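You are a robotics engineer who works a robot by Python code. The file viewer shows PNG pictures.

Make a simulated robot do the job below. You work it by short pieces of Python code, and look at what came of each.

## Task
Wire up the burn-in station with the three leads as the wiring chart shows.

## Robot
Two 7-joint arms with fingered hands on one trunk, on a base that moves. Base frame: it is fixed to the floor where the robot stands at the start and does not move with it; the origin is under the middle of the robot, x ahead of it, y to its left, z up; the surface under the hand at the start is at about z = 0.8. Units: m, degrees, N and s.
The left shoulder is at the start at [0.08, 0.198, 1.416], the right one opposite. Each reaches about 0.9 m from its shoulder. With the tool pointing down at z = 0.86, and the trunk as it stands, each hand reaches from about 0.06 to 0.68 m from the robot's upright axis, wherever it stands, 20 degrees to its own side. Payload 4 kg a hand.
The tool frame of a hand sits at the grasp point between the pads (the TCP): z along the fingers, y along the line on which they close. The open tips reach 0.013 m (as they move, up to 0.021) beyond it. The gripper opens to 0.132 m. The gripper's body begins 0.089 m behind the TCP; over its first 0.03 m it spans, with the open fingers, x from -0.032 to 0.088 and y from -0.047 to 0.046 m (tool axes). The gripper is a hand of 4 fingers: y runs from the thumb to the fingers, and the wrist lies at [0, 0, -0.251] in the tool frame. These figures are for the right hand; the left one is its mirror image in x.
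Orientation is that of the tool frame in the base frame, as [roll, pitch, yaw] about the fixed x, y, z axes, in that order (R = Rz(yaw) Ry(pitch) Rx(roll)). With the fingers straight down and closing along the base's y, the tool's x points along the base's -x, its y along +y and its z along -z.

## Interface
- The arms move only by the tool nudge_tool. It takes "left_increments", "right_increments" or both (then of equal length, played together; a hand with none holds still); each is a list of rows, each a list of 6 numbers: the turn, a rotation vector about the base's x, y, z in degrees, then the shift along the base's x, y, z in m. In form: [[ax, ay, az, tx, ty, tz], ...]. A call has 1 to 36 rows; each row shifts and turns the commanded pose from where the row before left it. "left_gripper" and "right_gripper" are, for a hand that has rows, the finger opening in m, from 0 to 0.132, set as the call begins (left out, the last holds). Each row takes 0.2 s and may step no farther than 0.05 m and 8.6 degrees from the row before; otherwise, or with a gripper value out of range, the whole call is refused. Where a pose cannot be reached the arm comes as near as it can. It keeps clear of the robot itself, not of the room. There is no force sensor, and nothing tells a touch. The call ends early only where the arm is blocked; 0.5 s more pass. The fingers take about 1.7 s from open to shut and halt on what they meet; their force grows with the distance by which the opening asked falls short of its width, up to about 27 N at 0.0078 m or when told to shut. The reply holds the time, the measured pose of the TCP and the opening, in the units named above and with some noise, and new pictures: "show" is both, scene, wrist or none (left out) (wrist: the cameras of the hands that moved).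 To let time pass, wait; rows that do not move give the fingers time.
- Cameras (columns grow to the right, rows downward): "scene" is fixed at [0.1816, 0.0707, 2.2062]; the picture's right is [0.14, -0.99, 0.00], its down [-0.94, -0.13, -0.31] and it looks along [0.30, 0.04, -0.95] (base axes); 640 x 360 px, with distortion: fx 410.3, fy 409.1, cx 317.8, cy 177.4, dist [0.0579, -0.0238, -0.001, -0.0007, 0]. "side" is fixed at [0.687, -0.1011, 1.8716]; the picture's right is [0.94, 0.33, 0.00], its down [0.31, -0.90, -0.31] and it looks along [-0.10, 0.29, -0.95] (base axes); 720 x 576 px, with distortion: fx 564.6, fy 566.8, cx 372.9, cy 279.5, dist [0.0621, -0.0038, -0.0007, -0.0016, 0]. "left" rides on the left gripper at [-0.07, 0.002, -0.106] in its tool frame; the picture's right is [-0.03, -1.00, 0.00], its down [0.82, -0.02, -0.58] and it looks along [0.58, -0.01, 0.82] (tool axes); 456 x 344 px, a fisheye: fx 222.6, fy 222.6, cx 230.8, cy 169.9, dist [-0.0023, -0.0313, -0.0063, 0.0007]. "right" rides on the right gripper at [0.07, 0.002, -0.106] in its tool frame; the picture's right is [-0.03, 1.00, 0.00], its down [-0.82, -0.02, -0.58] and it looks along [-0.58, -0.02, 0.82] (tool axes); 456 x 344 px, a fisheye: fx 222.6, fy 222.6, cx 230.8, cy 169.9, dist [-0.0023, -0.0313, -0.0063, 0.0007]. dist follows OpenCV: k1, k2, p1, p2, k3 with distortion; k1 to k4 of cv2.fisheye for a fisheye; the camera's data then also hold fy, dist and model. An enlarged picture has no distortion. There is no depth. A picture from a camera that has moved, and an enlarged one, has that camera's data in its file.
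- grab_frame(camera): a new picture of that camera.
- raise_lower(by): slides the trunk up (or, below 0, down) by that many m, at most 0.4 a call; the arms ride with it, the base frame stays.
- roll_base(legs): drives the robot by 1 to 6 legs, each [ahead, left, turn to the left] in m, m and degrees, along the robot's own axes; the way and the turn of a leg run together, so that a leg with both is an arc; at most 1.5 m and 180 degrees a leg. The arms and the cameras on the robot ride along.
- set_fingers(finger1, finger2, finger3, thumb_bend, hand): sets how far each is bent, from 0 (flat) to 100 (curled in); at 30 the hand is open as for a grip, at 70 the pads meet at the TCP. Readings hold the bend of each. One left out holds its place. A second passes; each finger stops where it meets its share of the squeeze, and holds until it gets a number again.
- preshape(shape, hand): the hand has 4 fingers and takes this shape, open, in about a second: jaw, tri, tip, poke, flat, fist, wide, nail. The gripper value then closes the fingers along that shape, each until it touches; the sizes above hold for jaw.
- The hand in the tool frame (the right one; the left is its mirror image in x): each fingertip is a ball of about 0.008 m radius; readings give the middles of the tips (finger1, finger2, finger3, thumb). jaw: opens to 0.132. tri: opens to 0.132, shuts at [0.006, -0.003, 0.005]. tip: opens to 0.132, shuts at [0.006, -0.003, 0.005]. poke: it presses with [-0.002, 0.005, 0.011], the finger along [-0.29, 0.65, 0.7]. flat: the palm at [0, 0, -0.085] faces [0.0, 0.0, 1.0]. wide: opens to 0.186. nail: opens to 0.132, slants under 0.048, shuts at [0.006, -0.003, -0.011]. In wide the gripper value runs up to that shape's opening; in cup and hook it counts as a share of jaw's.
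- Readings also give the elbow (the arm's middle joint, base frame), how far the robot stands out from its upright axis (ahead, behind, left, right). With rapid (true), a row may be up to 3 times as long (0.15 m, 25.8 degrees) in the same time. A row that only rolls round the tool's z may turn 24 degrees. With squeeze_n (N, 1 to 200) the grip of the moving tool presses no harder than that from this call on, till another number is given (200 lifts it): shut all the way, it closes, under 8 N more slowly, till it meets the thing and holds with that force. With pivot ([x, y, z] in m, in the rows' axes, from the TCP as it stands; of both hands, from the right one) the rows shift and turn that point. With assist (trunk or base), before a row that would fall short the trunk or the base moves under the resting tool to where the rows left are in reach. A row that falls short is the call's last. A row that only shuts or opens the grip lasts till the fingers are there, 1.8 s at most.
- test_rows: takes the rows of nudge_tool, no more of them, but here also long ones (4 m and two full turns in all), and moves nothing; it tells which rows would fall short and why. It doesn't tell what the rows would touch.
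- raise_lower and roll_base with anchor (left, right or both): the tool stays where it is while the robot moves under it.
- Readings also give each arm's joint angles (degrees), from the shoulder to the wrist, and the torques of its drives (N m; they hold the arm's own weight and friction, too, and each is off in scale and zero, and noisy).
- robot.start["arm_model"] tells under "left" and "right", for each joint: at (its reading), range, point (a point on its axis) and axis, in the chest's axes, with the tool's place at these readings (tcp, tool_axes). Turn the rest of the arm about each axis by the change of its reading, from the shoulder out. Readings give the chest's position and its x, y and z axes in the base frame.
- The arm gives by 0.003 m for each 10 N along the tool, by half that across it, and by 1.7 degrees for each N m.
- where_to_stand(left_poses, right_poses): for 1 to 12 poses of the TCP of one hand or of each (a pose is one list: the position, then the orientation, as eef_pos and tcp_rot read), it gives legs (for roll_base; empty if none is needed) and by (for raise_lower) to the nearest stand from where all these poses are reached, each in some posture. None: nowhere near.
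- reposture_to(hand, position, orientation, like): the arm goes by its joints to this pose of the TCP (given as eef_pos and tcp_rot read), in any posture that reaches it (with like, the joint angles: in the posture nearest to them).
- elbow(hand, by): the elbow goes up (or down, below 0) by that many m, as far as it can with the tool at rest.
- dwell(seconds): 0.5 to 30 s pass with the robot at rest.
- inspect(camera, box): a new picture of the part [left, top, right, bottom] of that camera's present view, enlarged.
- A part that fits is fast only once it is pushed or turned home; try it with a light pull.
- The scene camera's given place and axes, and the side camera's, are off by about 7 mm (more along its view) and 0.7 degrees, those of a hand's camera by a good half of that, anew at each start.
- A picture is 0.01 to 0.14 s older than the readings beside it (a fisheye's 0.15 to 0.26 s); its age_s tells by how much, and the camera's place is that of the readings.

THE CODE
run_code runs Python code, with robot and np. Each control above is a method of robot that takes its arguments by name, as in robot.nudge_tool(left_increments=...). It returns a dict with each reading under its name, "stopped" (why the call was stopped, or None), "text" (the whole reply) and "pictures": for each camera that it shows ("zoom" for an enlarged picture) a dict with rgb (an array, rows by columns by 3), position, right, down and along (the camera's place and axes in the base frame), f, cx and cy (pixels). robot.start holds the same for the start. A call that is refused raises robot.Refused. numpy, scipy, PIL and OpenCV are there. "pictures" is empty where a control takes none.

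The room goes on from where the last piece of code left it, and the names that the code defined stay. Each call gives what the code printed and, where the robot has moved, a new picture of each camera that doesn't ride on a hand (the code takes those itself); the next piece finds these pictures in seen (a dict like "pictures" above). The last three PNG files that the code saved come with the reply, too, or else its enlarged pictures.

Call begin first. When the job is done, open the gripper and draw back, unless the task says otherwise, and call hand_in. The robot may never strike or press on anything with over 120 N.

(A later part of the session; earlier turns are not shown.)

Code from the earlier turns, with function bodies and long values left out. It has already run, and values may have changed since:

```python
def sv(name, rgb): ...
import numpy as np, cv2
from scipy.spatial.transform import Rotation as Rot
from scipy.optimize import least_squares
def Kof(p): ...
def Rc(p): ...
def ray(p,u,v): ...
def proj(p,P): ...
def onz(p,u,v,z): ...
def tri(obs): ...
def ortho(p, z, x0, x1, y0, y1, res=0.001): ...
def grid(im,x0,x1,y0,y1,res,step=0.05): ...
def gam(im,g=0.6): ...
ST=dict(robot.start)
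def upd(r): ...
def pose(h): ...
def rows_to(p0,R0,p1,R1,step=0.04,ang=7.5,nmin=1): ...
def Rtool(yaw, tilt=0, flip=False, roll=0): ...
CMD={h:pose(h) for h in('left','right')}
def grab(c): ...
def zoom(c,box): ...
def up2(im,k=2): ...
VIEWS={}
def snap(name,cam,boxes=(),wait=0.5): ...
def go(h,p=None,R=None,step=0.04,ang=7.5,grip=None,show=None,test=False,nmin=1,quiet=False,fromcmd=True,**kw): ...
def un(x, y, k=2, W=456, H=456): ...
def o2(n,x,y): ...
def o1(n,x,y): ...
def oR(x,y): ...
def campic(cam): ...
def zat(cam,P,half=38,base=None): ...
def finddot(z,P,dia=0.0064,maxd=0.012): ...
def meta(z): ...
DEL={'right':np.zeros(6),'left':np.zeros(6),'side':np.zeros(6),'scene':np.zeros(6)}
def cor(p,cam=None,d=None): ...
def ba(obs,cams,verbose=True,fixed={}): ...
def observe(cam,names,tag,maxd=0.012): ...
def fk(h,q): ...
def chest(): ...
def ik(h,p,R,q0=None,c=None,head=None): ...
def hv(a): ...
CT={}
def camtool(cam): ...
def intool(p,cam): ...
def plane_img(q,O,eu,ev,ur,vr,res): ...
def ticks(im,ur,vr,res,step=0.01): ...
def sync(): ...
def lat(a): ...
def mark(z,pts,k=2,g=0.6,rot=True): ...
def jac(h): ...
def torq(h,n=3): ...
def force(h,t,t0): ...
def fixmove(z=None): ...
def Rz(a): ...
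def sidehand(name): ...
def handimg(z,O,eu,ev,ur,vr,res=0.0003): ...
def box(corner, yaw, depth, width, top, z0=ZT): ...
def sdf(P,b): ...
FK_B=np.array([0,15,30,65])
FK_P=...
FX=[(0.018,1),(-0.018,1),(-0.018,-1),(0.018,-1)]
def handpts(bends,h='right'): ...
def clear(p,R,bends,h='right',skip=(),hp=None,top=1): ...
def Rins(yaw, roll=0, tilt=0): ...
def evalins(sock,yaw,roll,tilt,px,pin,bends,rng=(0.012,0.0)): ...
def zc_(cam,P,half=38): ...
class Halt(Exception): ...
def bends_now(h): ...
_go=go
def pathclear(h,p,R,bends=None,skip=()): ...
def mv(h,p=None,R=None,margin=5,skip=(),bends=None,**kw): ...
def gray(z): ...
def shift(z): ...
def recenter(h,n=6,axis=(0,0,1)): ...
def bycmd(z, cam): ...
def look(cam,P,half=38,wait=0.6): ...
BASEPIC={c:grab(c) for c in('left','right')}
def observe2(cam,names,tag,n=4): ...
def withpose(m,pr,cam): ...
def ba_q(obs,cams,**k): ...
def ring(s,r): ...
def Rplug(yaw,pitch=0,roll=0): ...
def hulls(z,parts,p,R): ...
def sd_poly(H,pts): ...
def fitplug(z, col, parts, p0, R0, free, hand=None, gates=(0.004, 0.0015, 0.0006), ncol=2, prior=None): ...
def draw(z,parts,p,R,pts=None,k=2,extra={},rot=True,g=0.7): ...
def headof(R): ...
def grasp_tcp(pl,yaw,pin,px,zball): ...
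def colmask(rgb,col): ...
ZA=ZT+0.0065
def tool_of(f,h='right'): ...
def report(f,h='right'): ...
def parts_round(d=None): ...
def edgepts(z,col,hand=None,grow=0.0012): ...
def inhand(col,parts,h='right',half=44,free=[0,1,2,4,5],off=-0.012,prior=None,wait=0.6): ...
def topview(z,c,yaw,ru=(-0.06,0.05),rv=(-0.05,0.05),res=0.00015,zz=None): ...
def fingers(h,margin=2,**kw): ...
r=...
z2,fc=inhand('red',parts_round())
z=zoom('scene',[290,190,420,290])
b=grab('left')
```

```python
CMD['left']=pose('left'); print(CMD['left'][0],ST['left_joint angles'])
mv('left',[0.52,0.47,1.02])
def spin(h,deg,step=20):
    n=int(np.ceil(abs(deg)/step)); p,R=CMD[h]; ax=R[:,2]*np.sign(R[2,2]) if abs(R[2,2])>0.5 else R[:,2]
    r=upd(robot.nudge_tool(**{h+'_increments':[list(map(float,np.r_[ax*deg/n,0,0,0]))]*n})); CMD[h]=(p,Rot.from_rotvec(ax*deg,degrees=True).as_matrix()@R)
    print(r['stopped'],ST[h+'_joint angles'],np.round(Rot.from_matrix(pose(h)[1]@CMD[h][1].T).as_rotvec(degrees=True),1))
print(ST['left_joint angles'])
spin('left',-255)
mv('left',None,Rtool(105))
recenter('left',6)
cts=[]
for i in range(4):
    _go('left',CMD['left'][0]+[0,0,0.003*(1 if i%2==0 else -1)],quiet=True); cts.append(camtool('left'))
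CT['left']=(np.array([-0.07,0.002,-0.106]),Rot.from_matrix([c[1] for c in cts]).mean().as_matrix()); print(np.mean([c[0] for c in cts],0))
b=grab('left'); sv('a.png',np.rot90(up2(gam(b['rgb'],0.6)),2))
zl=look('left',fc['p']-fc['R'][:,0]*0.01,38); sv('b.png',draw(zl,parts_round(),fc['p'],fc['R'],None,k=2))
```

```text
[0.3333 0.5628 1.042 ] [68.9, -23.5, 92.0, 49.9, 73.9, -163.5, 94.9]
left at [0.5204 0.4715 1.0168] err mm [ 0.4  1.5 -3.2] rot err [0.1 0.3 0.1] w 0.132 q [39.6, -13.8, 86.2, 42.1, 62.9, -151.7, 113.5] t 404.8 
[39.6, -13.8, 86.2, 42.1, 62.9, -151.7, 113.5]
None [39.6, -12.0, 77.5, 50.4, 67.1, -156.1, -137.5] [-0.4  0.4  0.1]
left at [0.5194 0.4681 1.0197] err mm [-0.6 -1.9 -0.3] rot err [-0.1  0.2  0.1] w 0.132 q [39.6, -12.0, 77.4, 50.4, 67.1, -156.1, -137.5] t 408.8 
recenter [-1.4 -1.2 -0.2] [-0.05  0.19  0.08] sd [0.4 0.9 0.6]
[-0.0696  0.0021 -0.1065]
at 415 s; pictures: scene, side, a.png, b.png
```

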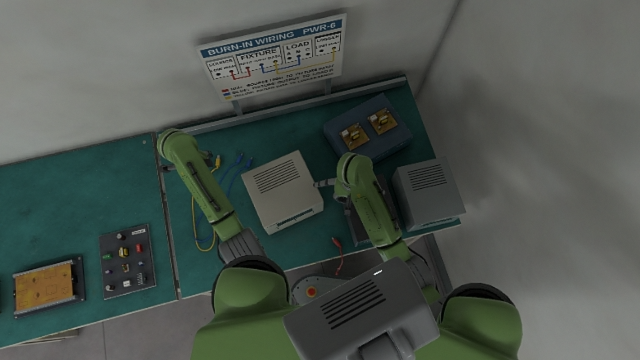

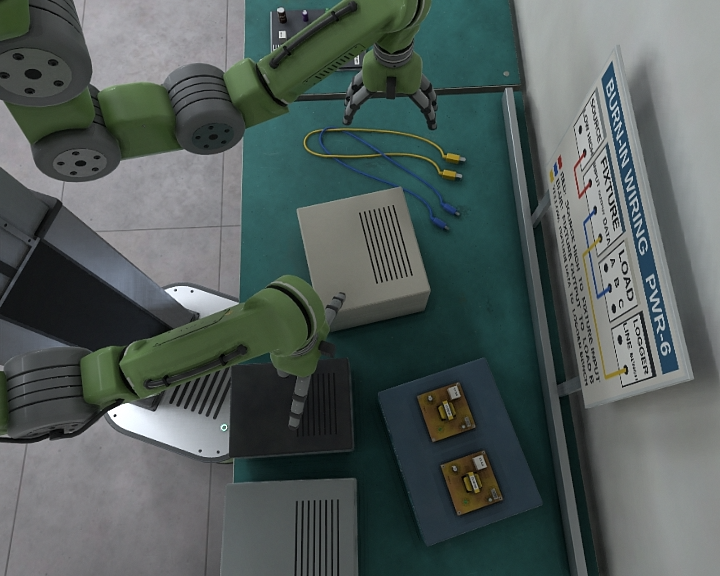

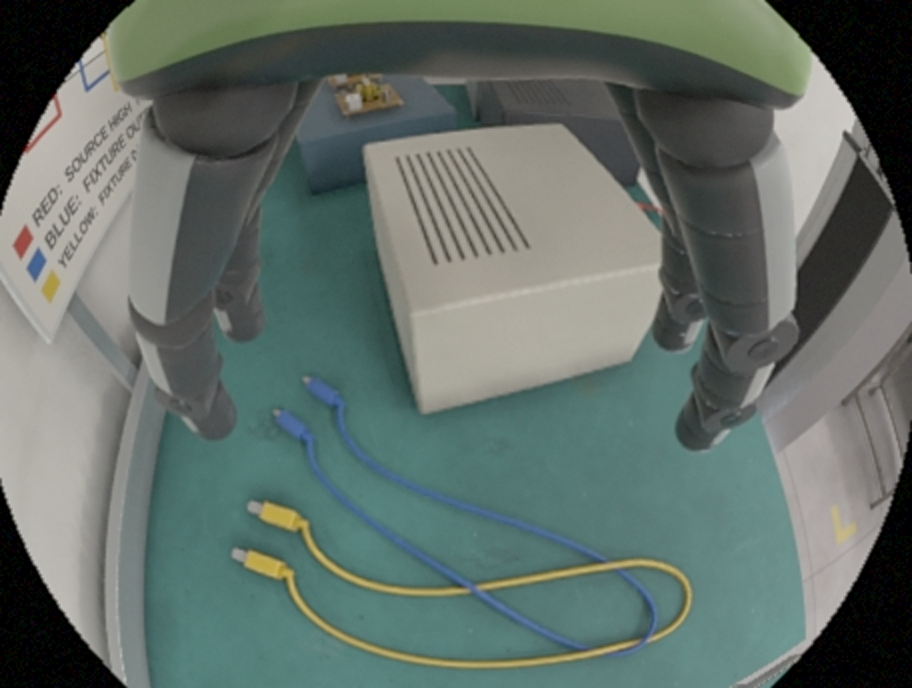

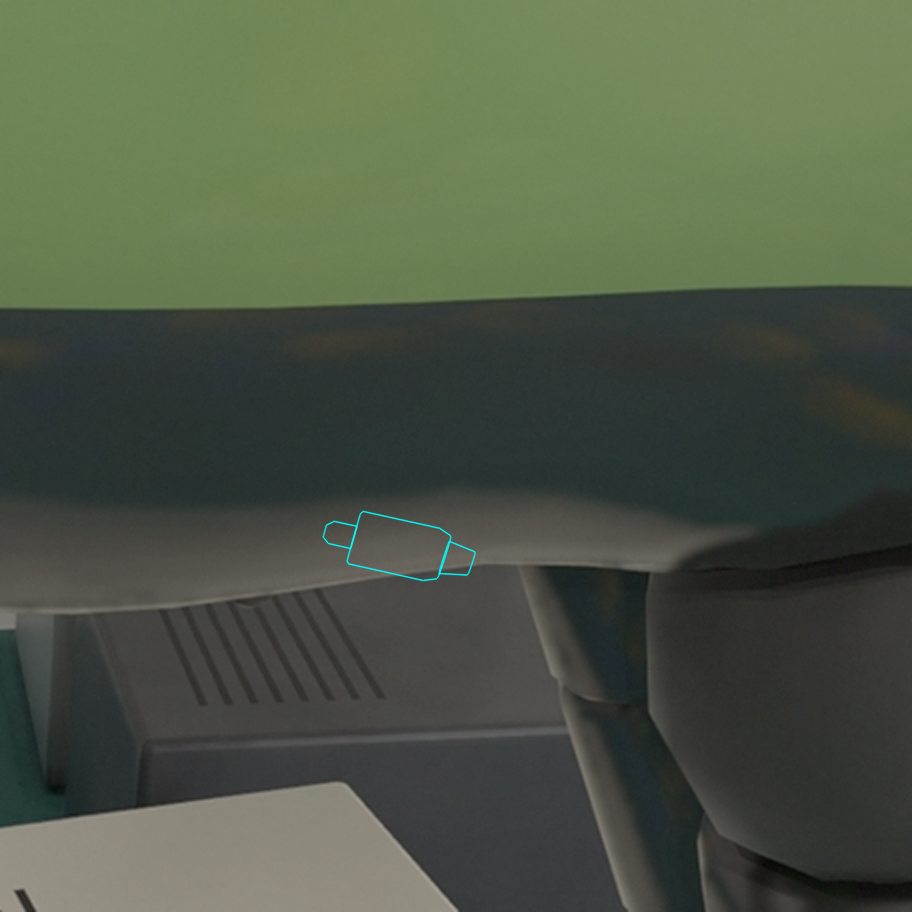

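```python
z=zoom('scene',[290,200,397,290]); sv('a.png',gam(z['rgb'],0.6)); VIEWS['fall1']=z
z2=zoom('right',[170,0,300,110]); z2=bycmd(z2,'right'); sv('b.png',np.rot90(up2(gam(z2['rgb'],0.6)),2))
b=grab('right'); sv('c.png',np.rot90(up2(gam(b['rgb'],0.6)),2))
print(ST['right_fingertips'],ST['right_bend'],ST['right_joint angles'],ST['chest position'])
```

```text
[[0.0178, 0.0058, 0.0034], [-0.0182, 0.1037, -0.0129], [-0.0174, -0.1051, -0.0135], [0.0176, -0.0045, 0.0021]] [72.0, 0.0, 0.0, 73.0] [-33.9, -19.3, 76.9, 52.6, 124.4, 142.3, 68.1] [0.1137, 0.0014, 1.3727]
at 415 s; pictures: a.png, b.png, c.png
```

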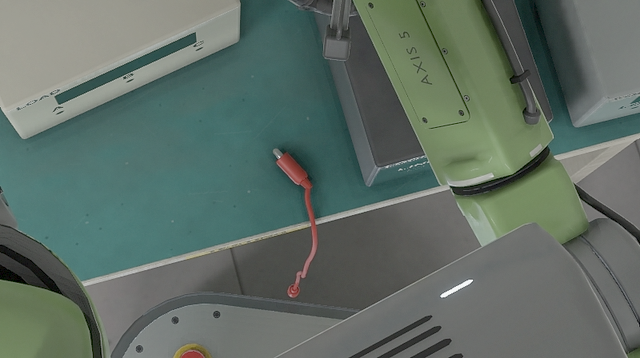

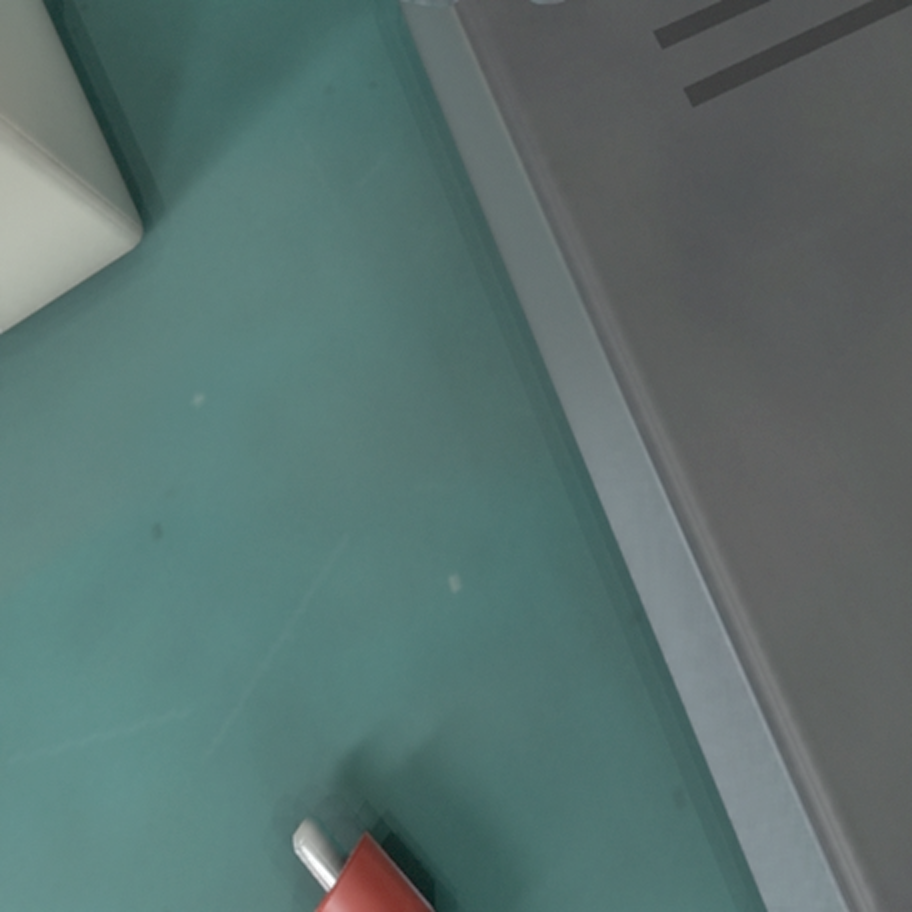

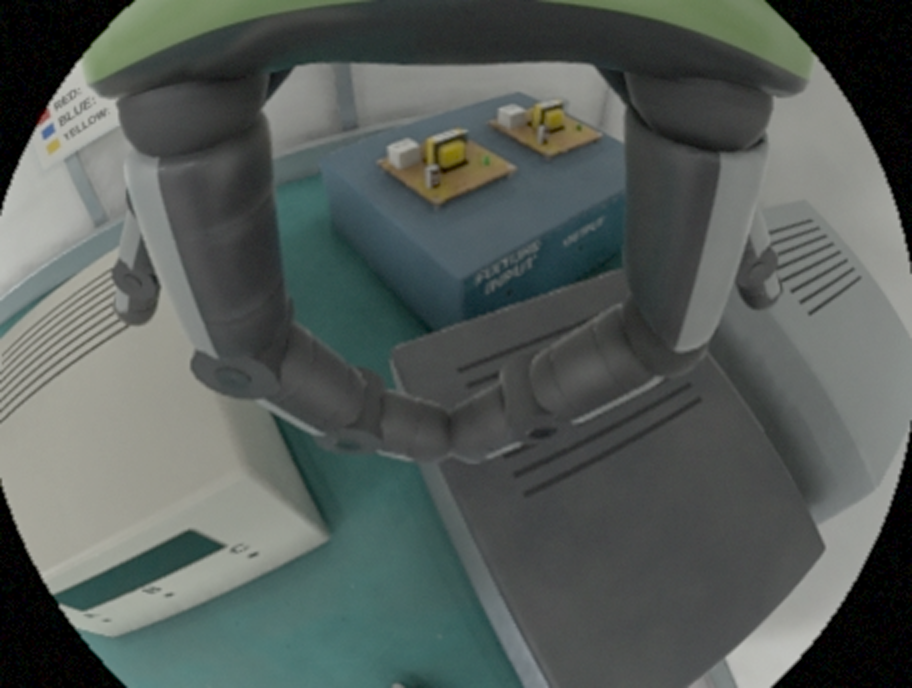

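```python
upd(robot.preshape(shape='nail',hand='right'))
ims=[]
for w in [0.028,0.013]:
    upd(robot.nudge_tool(right_increments=[[0]*6],right_gripper=w,squeeze_n=200)); upd(robot.dwell(seconds=1)); print(ST['right_fingertips'],ST['right_grip_width'])
    z=zoom('right',[60,90,400,300]); q=intool(z,'right'); VIEWS['nail%d'%(w*1000)]=q
    ims.append(ticks(gam(plane_img(q,[-0.009,0,0],[0,1,0],[0,0,1],(-0.07,0.07),(-0.07,0.01),0.0002)),(-0.07,0.07),(-0.07,0.01),0.0002))
sv('a.png',np.concatenate(ims,0))
z=zoom('right',[176,110,286,220]); sv('b.png',np.rot90(up2(gam(z['rgb'],0.6)),2))
zf=VIEWS['fall1']; a=onz(zf,276,151,ZA); b=onz(zf,307,187,ZA); print(a,b,np.degrees(np.arctan2(*(a-b)[1::-1])))
mv('right',[0.47,0.06,0.975],Rtool(45))
z=look('right',[0.41,0.03,ZA],70); sv('c.png',topview(z,[0.42,0.04],0,(-0.07,0.08),(-0.08,0.08),0.0002))
```

```text
[[0.0183, 0.0219, -0.0109], [-0.0179, 0.0227, -0.011], [-0.0183, -0.022, -0.0105], [0.0181, -0.0218, -0.0113]] 0.027
[[0.018, 0.0138, -0.0111], [-0.0178, 0.0146, -0.0114], [-0.0181, -0.0146, -0.0105], [0.0178, -0.0154, -0.0114]] 0.0125
[0.4212 0.0533 0.8068] [0.3943 0.0232 0.8068] 48.143414633258566
right at [0.4692 0.0609 0.9746] err mm [-0.8  0.9 -0.4] rot err [-0.   0.1  0.4] w 0.0126 q [-42.8, -29.1, 85.1, 53.5, 125.3, 141.1, 32.7] t 423.4
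at 424 s; pictures: scene, side, a.png, b.png, c.png
```

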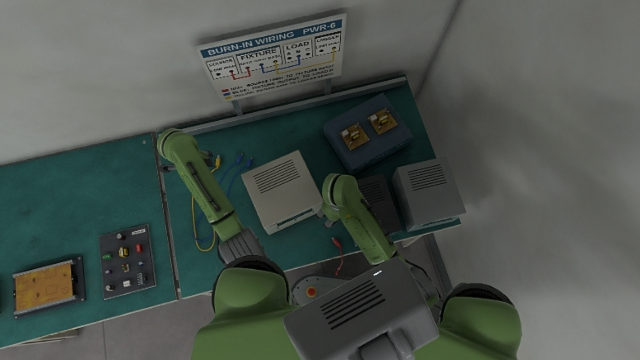

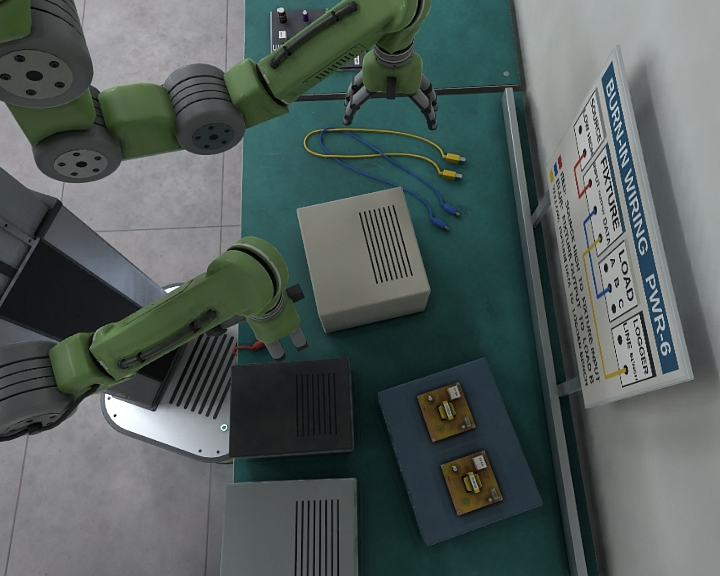

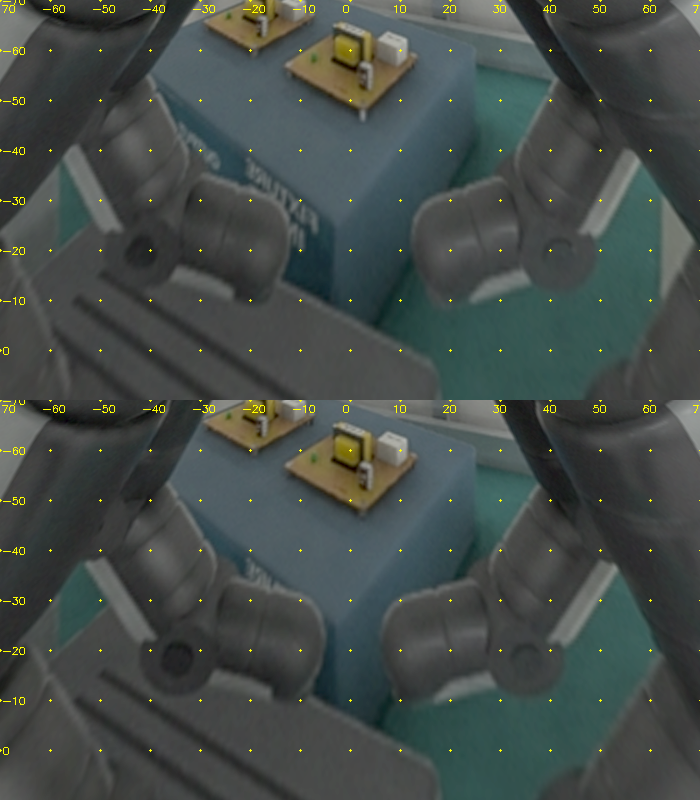

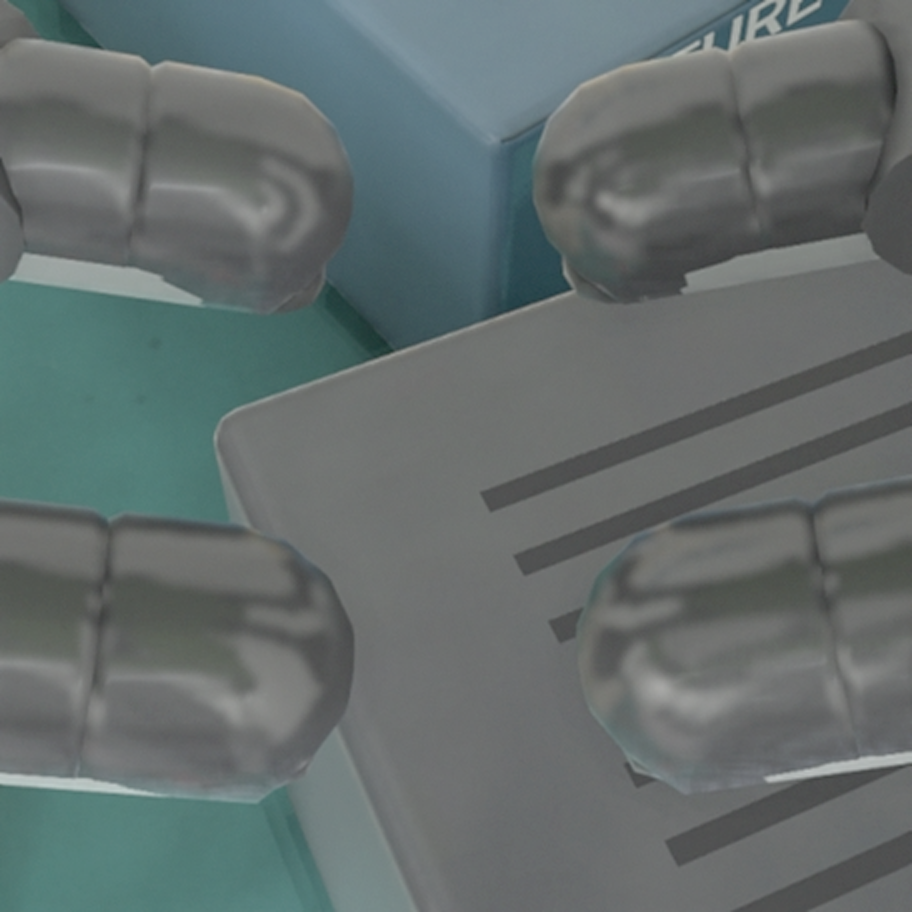

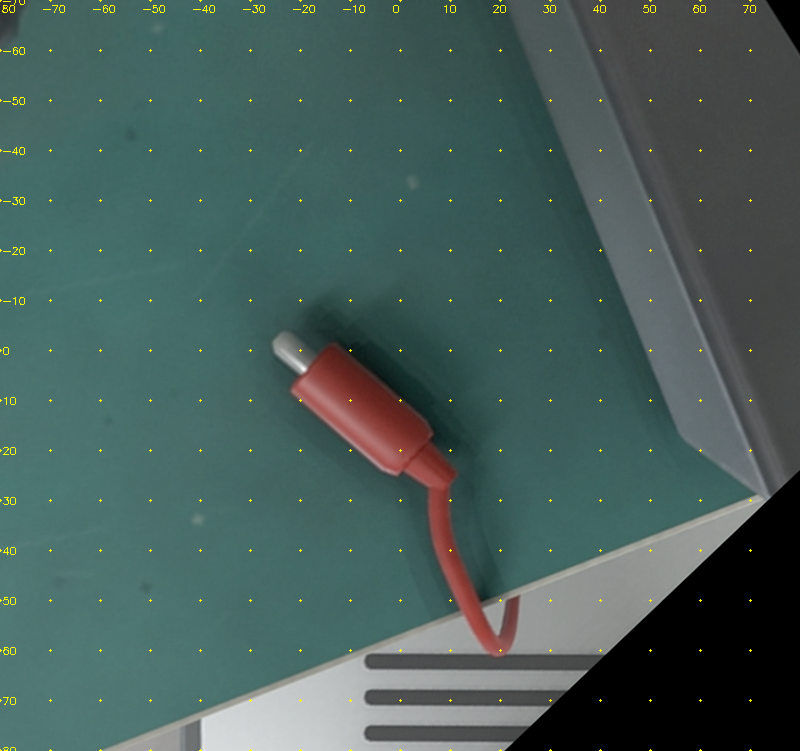

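```python
mv('right',[0.56,-0.08,0.99],Rtool(45))
mv('left',[0.62,0.46,0.98],Rtool(105))
spin('left',60)
upd(robot.preshape(shape='jaw',hand='left'))
TP=[]
for w in [0.022,0.07,0.12]:
    upd(robot.nudge_tool(left_increments=[[0]*6],left_gripper=w)); upd(robot.dwell(seconds=1)); ft=np.array(ST['left_fingertips']); print(ft.ravel())
    for t in ft:
        c=np.array([0.018*np.sign(t[0]),np.sign(t[1])*(w/2+0.008),0.005]); b=intool(BASEPIC['left'],'left')
        z=zat('left',c,base=b); q=dict(z); q['position']=CT['left'][0]; q['right'],q['down'],q['along']=CT['left'][1].T; q['cam']='left'; TP.append((q,c,w))
def ballpts(q,c,n=60):
    d=c-q['position']; L=np.linalg.norm(d); d/=L; e1=np.cross(d,[0,1,0]); e1/=np.linalg.norm(e1); e2=np.cross(d,e1)
    a=np.linspace(0,2*np.pi,n,endpoint=False); return c+0.008*(np.outer(np.cos(a),e1)+np.outer(np.sin(a),e2))
def showtips(TP,d):
    ims=[]
    for q,c,w in TP:
        qq=cor(q,d=d); im=gam(q['rgb']).copy()
        for u,v in proj(qq,ballpts(qq,c)): cv2.circle(im,(int(round(u)),int(round(v))),1,(255,0,255),-1)
        ims.append(im[78:378,78:378])
    return np.concatenate([np.concatenate(ims[i:i+4],1) for i in(0,4,8)],0)
sv('a.png',showtips(TP,np.zeros(6)))
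```

```text
right at [ 0.5579 -0.0772  0.9894] err mm [-2.1  2.8 -0.6] rot err [0.1 0.2 0.3] w 0.0126 q [-17.9, -27.1, 87.5, 51.3, 121.5, 146.2, 4.0] t 425.5 
left at [0.6195 0.4586 0.9787] err mm [-0.5 -1.4 -1.3] rot err [-0.1  0.4  0.1] w 0.132 q [31.4, 11.2, 55.1, 43.3, 55.3, -141.9, -141.0] t 426.5 
None [31.4, 8.7, 64.9, 32.2, 49.7, -133.9, -86.5] [-0.1  0.   0.3]
[-0.0184  0.0191  0.005   0.018   0.0187  0.0052  0.0185 -0.019   0.005  -0.0185 -0.0188  0.0045]
[-0.0176  0.0417  0.0064  0.0183  0.0425  0.0063  0.018  -0.0417  0.0063 -0.0174 -0.0429  0.0053]
[-0.0184  0.0677  0.0054  0.0178  0.0681  0.0043  0.0179 -0.068   0.0052 -0.0175 -0.0675  0.0047]
at 436 s; pictures: scene, side, a.png
```

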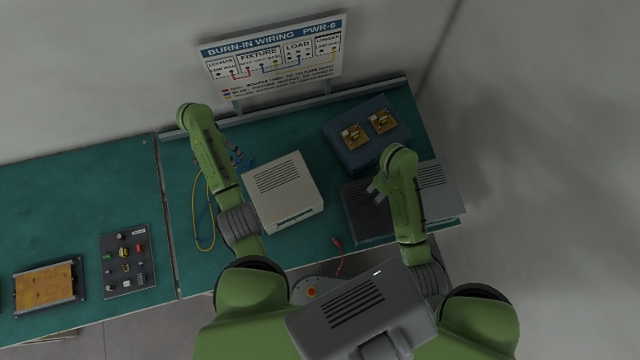

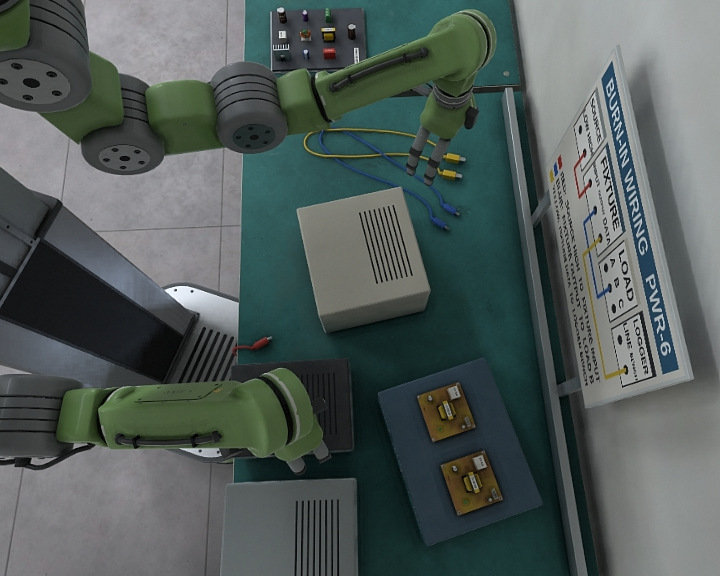

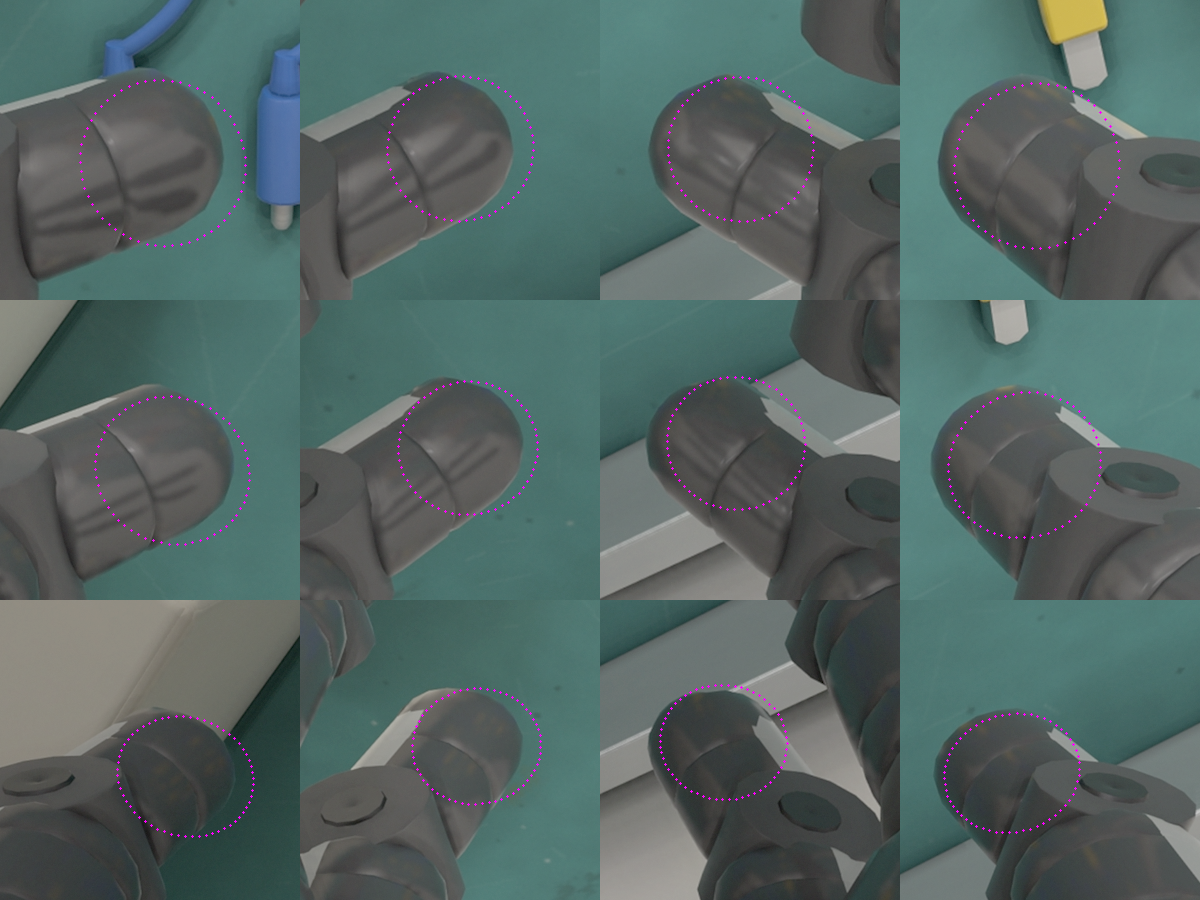

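```python
offs=[(-23,-8),(-21,-1),(-18,2),(-16,-3),(-16,-8),(-17,-2),(-20,1),(-17,-4),(-19,-6),(-19,-1),(-13,4),(-11,-2)]
def fr(d): return np.r_[np.concatenate([proj(cor(q,d=d),c)[0]-proj(cor(q,d=np.zeros(6)),c)[0]-o for (q,c,w),o in zip(TP,offs)])/2.0,d[:3]/0.003,d[3:]/0.007]
DEL['left']=least_squares(fr,np.zeros(6),x_scale=0.001).x; print(DEL['left'][:3]*1000,np.degrees(DEL['left'][3:]))
def RT(h,yaw,tilt=0,roll=0): return Rtool(yaw,tilt,flip=(h=='left'),roll=roll)   # camera behind, looking along yaw
print(np.round(Rot.from_matrix(RT('left',-15)@CMD['left'][1].T).as_rotvec(degrees=True),1))
upd(robot.nudge_tool(left_increments=[[0]*6],left_gripper=0.132)); 
mv('left',[0.63,0.47,0.93],RT('left',-15))
z=look('left',[0.65,0.47,ZA],90); VIEWS['leftplugs']=z
sv('a.png',topview(z,[0.65,0.47],0,(-0.07,0.08),(-0.11,0.11),0.0002))
```

```text
[1.5997 1.4599 0.816 ] [ 0.5394  0.1897 -0.2657]
[ 0. -0.  0.]
left at [0.6295 0.4718 0.9292] err mm [-0.5  1.8 -0.8] rot err [-0.2  0.1  0. ] w 0.1315 q [32.0, 13.6, 54.2, 32.9, 44.3, -125.5, -92.7] t 437.9
at 438 s; pictures: scene, side, a.png
```

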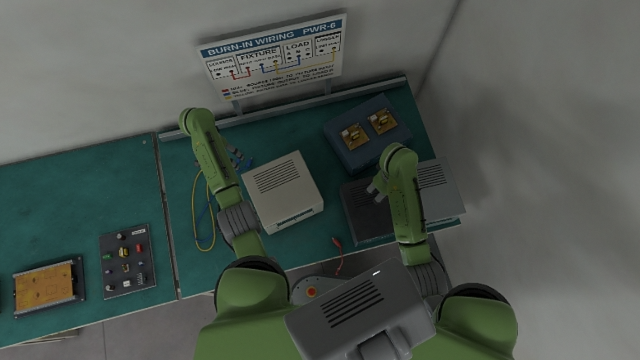

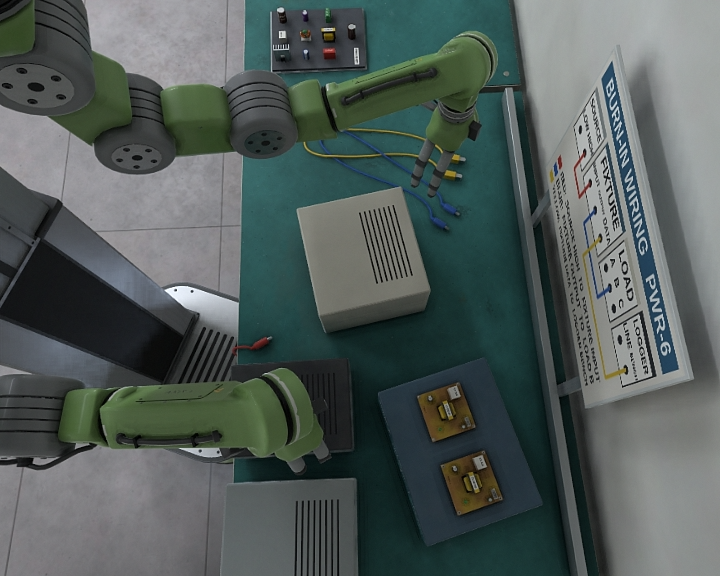

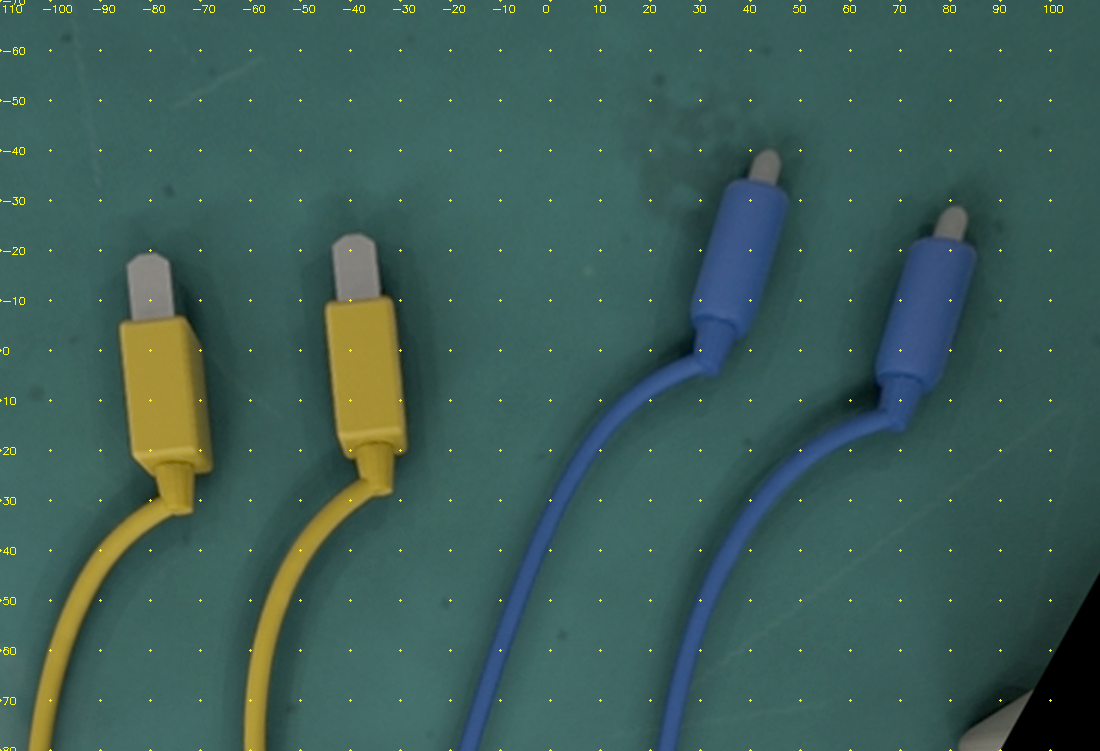

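```python
def fjoints(b):
    if isinstance(b,tuple):   # ('n', tip y)
        y=b[1]; t=np.array([y,-0.011]); d=t+[0.0208,-0.008]; B=np.array([0.031,-0.088]); v=d-B; L=np.linalg.norm(v); a=(0.0466**2-0.0337**2+L*L)/(2*L); hh=np.sqrt(0.0466**2-a*a); u=v/L
        return [B,B+u*a+np.array([u[1],-u[0]])*hh,d,t]
    return [np.array([0.031,-0.088])]+[np.array([np.interp(b,FK_B,FK_P[:,j,k]) for k in range(2)]) for j in range(3)]
FK_P[0,0,0]=0.070; FK_P[3,0,0]=0.0425
_hp0=handpts; _P,_R,_N=_hp0([30]*4); BODY=(_P[96:],_R[96:],_N[96:])
def handpts(bends,h='right'):
    P=[];Rr=[];N=[]
    for fi,((x,s),b) in enumerate(zip(FX,bends)):
        J=fjoints(b)
        for j,r in enumerate([0.0102,0.0095,0.0082]):
            for t in np.linspace(0,1,8):
                yz=J[j]*(1-t)+J[j+1]*t; P.append([x,s*yz[0],yz[1]]); Rr.append(r); N.append('f%d.%d'%(fi+1,j))
    P=np.vstack([P,BODY[0]])
    if h=='left': P[:,0]*=-1
    return P,np.r_[Rr,BODY[1]],N+BODY[2]
def bends_now(h):
    return [('n',abs(t[1])) if (t[2]<-0.004 and abs(t[1])<0.045) else float(np.interp(-abs(t[1]),-FK_P[:,2,0],FK_B)) for t in np.array(ST[h+'_fingertips'])]
print(fjoints(('n',0.0145)))
def ngrasp(h,pl,yaw,pin,pair,zball,tilt=0,ax=None):
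    # pair: 'far' or 'near' (camera side); nail shape
    R=RT(h,yaw,tilt); G=pl-(hv(yaw) if ax is None else ax)*pin; G[2]=zball
    px=(0.018 if pair=='near' else -0.018)*(1 if h=='right' else -1)
    return G-R@[px,0,-0.011],R
g=fitplug(z,'blue',parts_round(),np.array([0.681,0.429,ZA]),Rplug(-16),[0,1,5]); print(g['p'],headof(g['R']),g['n'],g['rms']); yw=headof(g['R'])[0]
upd(robot.preshape(shape='nail',hand='left')); upd(robot.nudge_tool(left_increments=[[0]*6],left_gripper=0.023)); upd(robot.dwell(seconds=0.5))
p,R=ngrasp('left',g['p'],yw+14,0.012,'near',0.8085,ax=hv(yw)); print(clear(p,R,bends_now('left'),'left',top=3),ik('left',p,R))
mv('left',p+[0,0,0.12],R); mv('left',p+[0,0,0.02],R)
z=look('left',g['p']-hv(yw)*0.015,44); g=fitplug(z,'blue',parts_round(),g['p'],g['R'],[0,1,5],hand='left'); report(g,'left'); yw=headof(g['R'])[0]
p,R=ngrasp('left',g['p'],yw+14,0.012,'near',0.8085,ax=hv(yw))
mv('left',p+[0,0,0.007],R,margin=2,step=0.008); t0=torq('left',2)
for i in range(5,-5,-1):
    _go('left',p+[0,0,0.001*i],quiet=True); F=force('left',torq('left',1),t0); print(i,np.round(F,1),ST['left_eef_pos'],np.array(ST['left_fingertips'])[:,2])
    if F[2]<-1.5: break
z=look('left',g['p']-hv(yw)*0.015,44); fa=fitplug(z,'blue',parts_round(),g['p'],g['R'],[0,1,2,4,5],hand='left'); report(fa,'left')
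sv('a.png',draw(z,parts_round(),fa['p'],fa['R'],fa['pts']))
```

```text
[array([ 0.031, -0.088]), array([ 0.0536, -0.0473]), array([ 0.0353, -0.019 ]), array([ 0.0145, -0.011 ])]
[0.6807 0.4285 0.8068] (np.float64(-17.605447688699403), np.float64(0.0)) 108 0.25971542123793523
[(-0.0, 'table', 'f1.2'), (41.1, 'load', 'cam'), (73.4, 'rail', 'f3.0')] (array([ 25.,  38.,  17.,  22.,  27., -91., -92.]), np.float64(0.0), np.float64(0.0))
left at [0.6874 0.4309 0.9183] err mm [ 0.1 -0.1  0.8] rot err [ 0.3  0.1 -0.1] w 0.022 q [25.1, 23.4, 45.9, 26.3, 39.0, -117.3, -79.6] t 443.5 
left at [0.6875 0.431  0.8192] err mm [ 0.2 -0.   1.7] rot err [0.  0.2 0. ] w 0.022 q [25.2, 31.8, 25.8, 23.6, 29.6, -97.4, -89.2] t 444.6 
  in tool: front mm [-4.93  2.37 10.7 ] axis [ 0.974  0.227 -0.   ] pitch(up+) 0.0 n 547 rms 0.10
left at [0.6889 0.4314 0.8052] err mm [ 0.2 -0.2  0.7] rot err [ 0.   0.1 -0.3] w 0.022 q [25.2, 34.8, 21.4, 22.1, 28.1, -93.7, -90.1] t 446.0 
5 [-0.9 -0.5 -1.5] [0.6888, 0.431, 0.8033] [-0.0115 -0.0118 -0.0113 -0.0105]
  in tool: front mm [-6.65  4.23 -3.35] axis [ 0.971  0.239 -0.018] pitch(up+) 1.0 n 615 rms 0.09
at 449 s; pictures: scene, side, a.png
```

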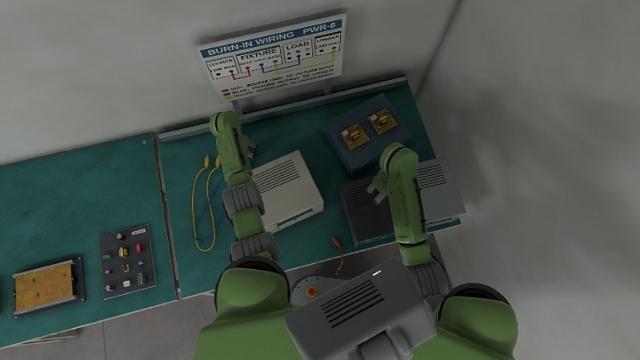

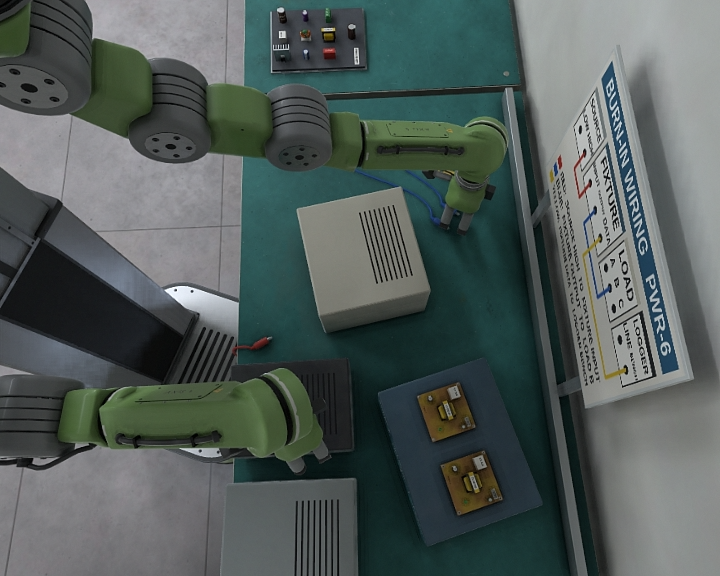

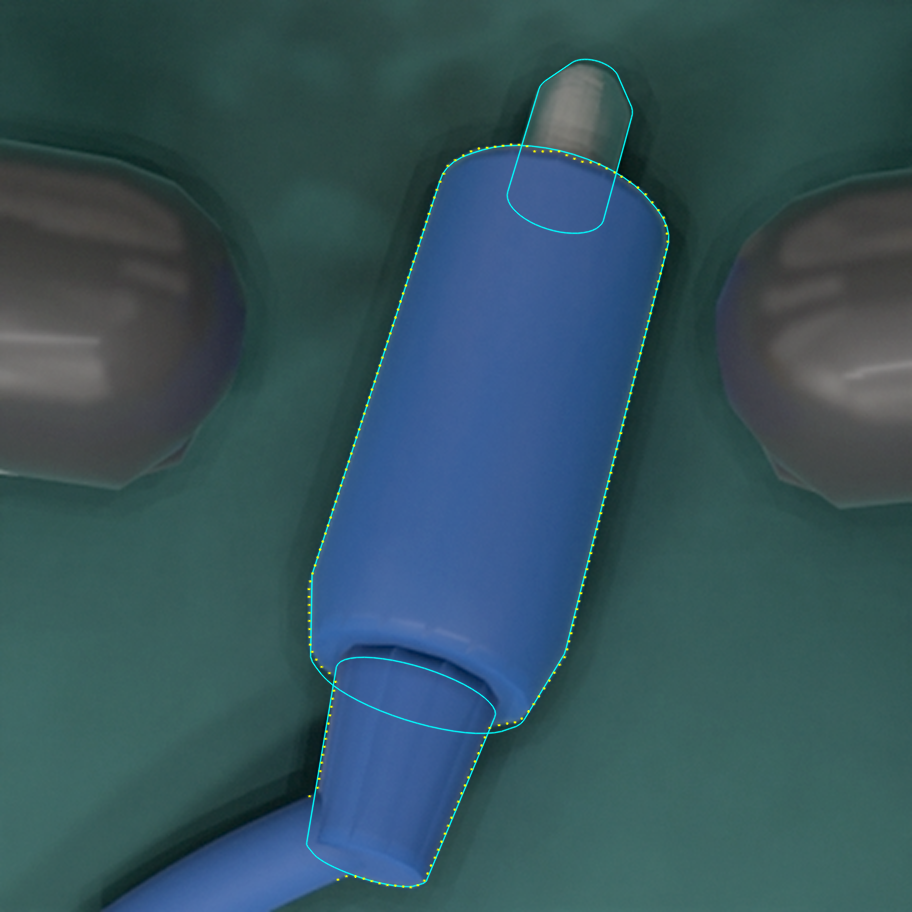

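```python
def feel_down(h,col,parts,f,p,steps,half=44,thr=-3.5):
    t0=torq(h,1); last=None
    for dz in steps:
        _go(h,p+[0,0,dz*0.001],quiet=True); F=force(h,torq(h,1),t0)
        z=look(h,f['p']-f['R'][:,0]*0.015,half,0); f=fitplug(z,col,parts,f['p'],f['R'],[0,1,2,5],hand=h); pt,Rt=tool_of(f,h)
        print('%.1f'%dz,np.round(F,1),'meas z',ST[h+'_eef_pos'][2],'plug in tool',np.round(pt*1000,2),'tips z',np.array(ST[h+'_fingertips'])[:,2])
        if F[2]<thr: break
    return z,f
p=p+R@[0,0.0012,0]
z,fa=feel_down('left','blue',parts_round(),fa,p,[4,3,2,1,0,-1,-2,-3])
sv('a.png',draw(z,parts_round(),fa['p'],fa['R'],fa['pts']))
```

```text
4.0 [ 1.2 -0.1 -3.3] meas z 0.8043 plug in tool [-6.4   2.57 -3.38] tips z [-0.0115 -0.0118 -0.0113 -0.0105]
3.0 [ 1.7 -0.7 -3.9] meas z 0.8033 plug in tool [-6.79  3.2  -3.62] tips z [-0.0115 -0.0118 -0.0113 -0.0105]
at 452 s; pictures: scene, side, a.png
```

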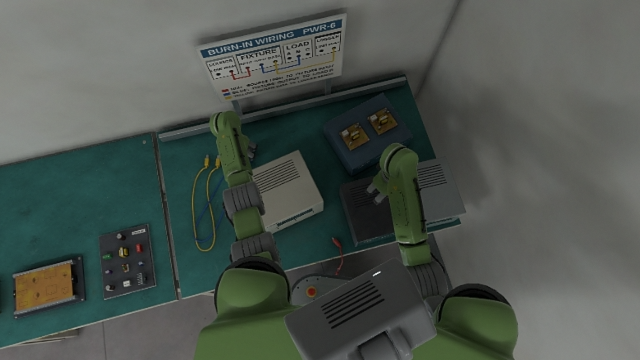

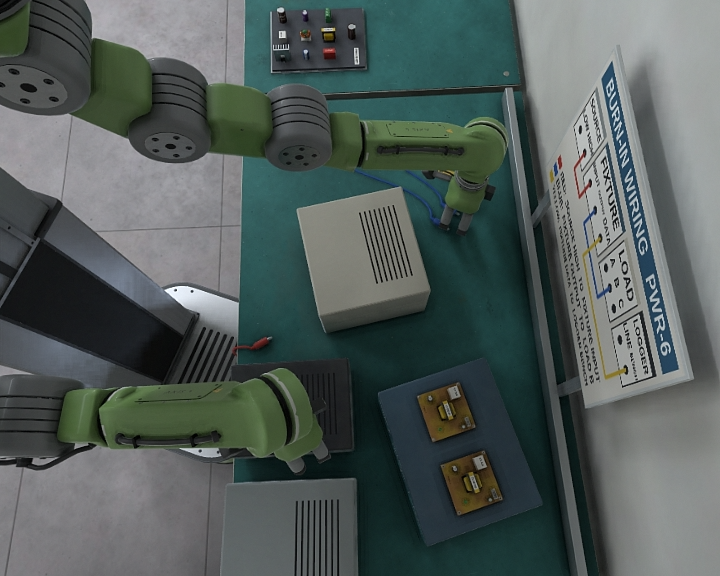

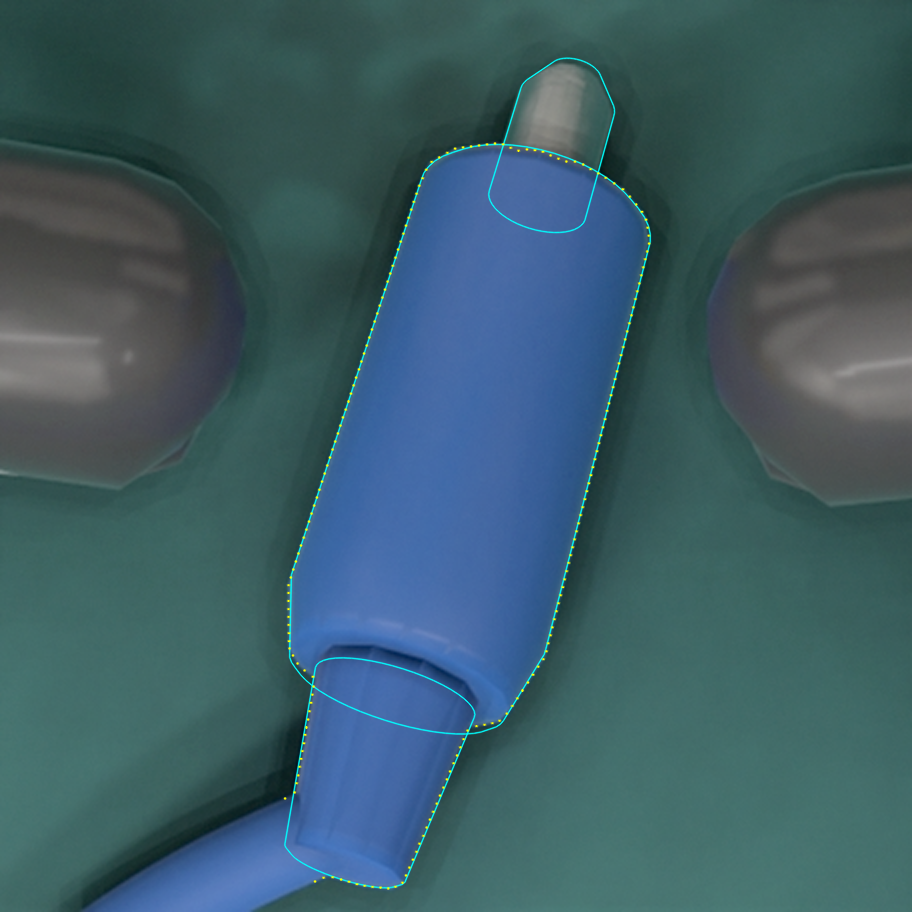

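```python
_go('left',p+[0,0,0.0075],quiet=True)
ywh=yw+14
_go('left',p+[0,0,0.0075]-lat(ywh)*0.014,step=0.004,quiet=True)
_go('left',p+[0,0,0.005]-lat(ywh)*0.028,step=0.004,quiet=True)
_go('left',p+[0,0,0.06]-lat(ywh)*0.024,step=0.015,quiet=True)
upd(robot.nudge_tool(left_increments=[[0]*6],left_gripper=0.047))
z=look('left',[0.67,0.44,ZA],90)
sv('a.png',topview(z,[0.65,0.47],0,(-0.07,0.08),(-0.07,0.11),0.0002))
```

```text
at 458 s; pictures: scene, side, a.png
```

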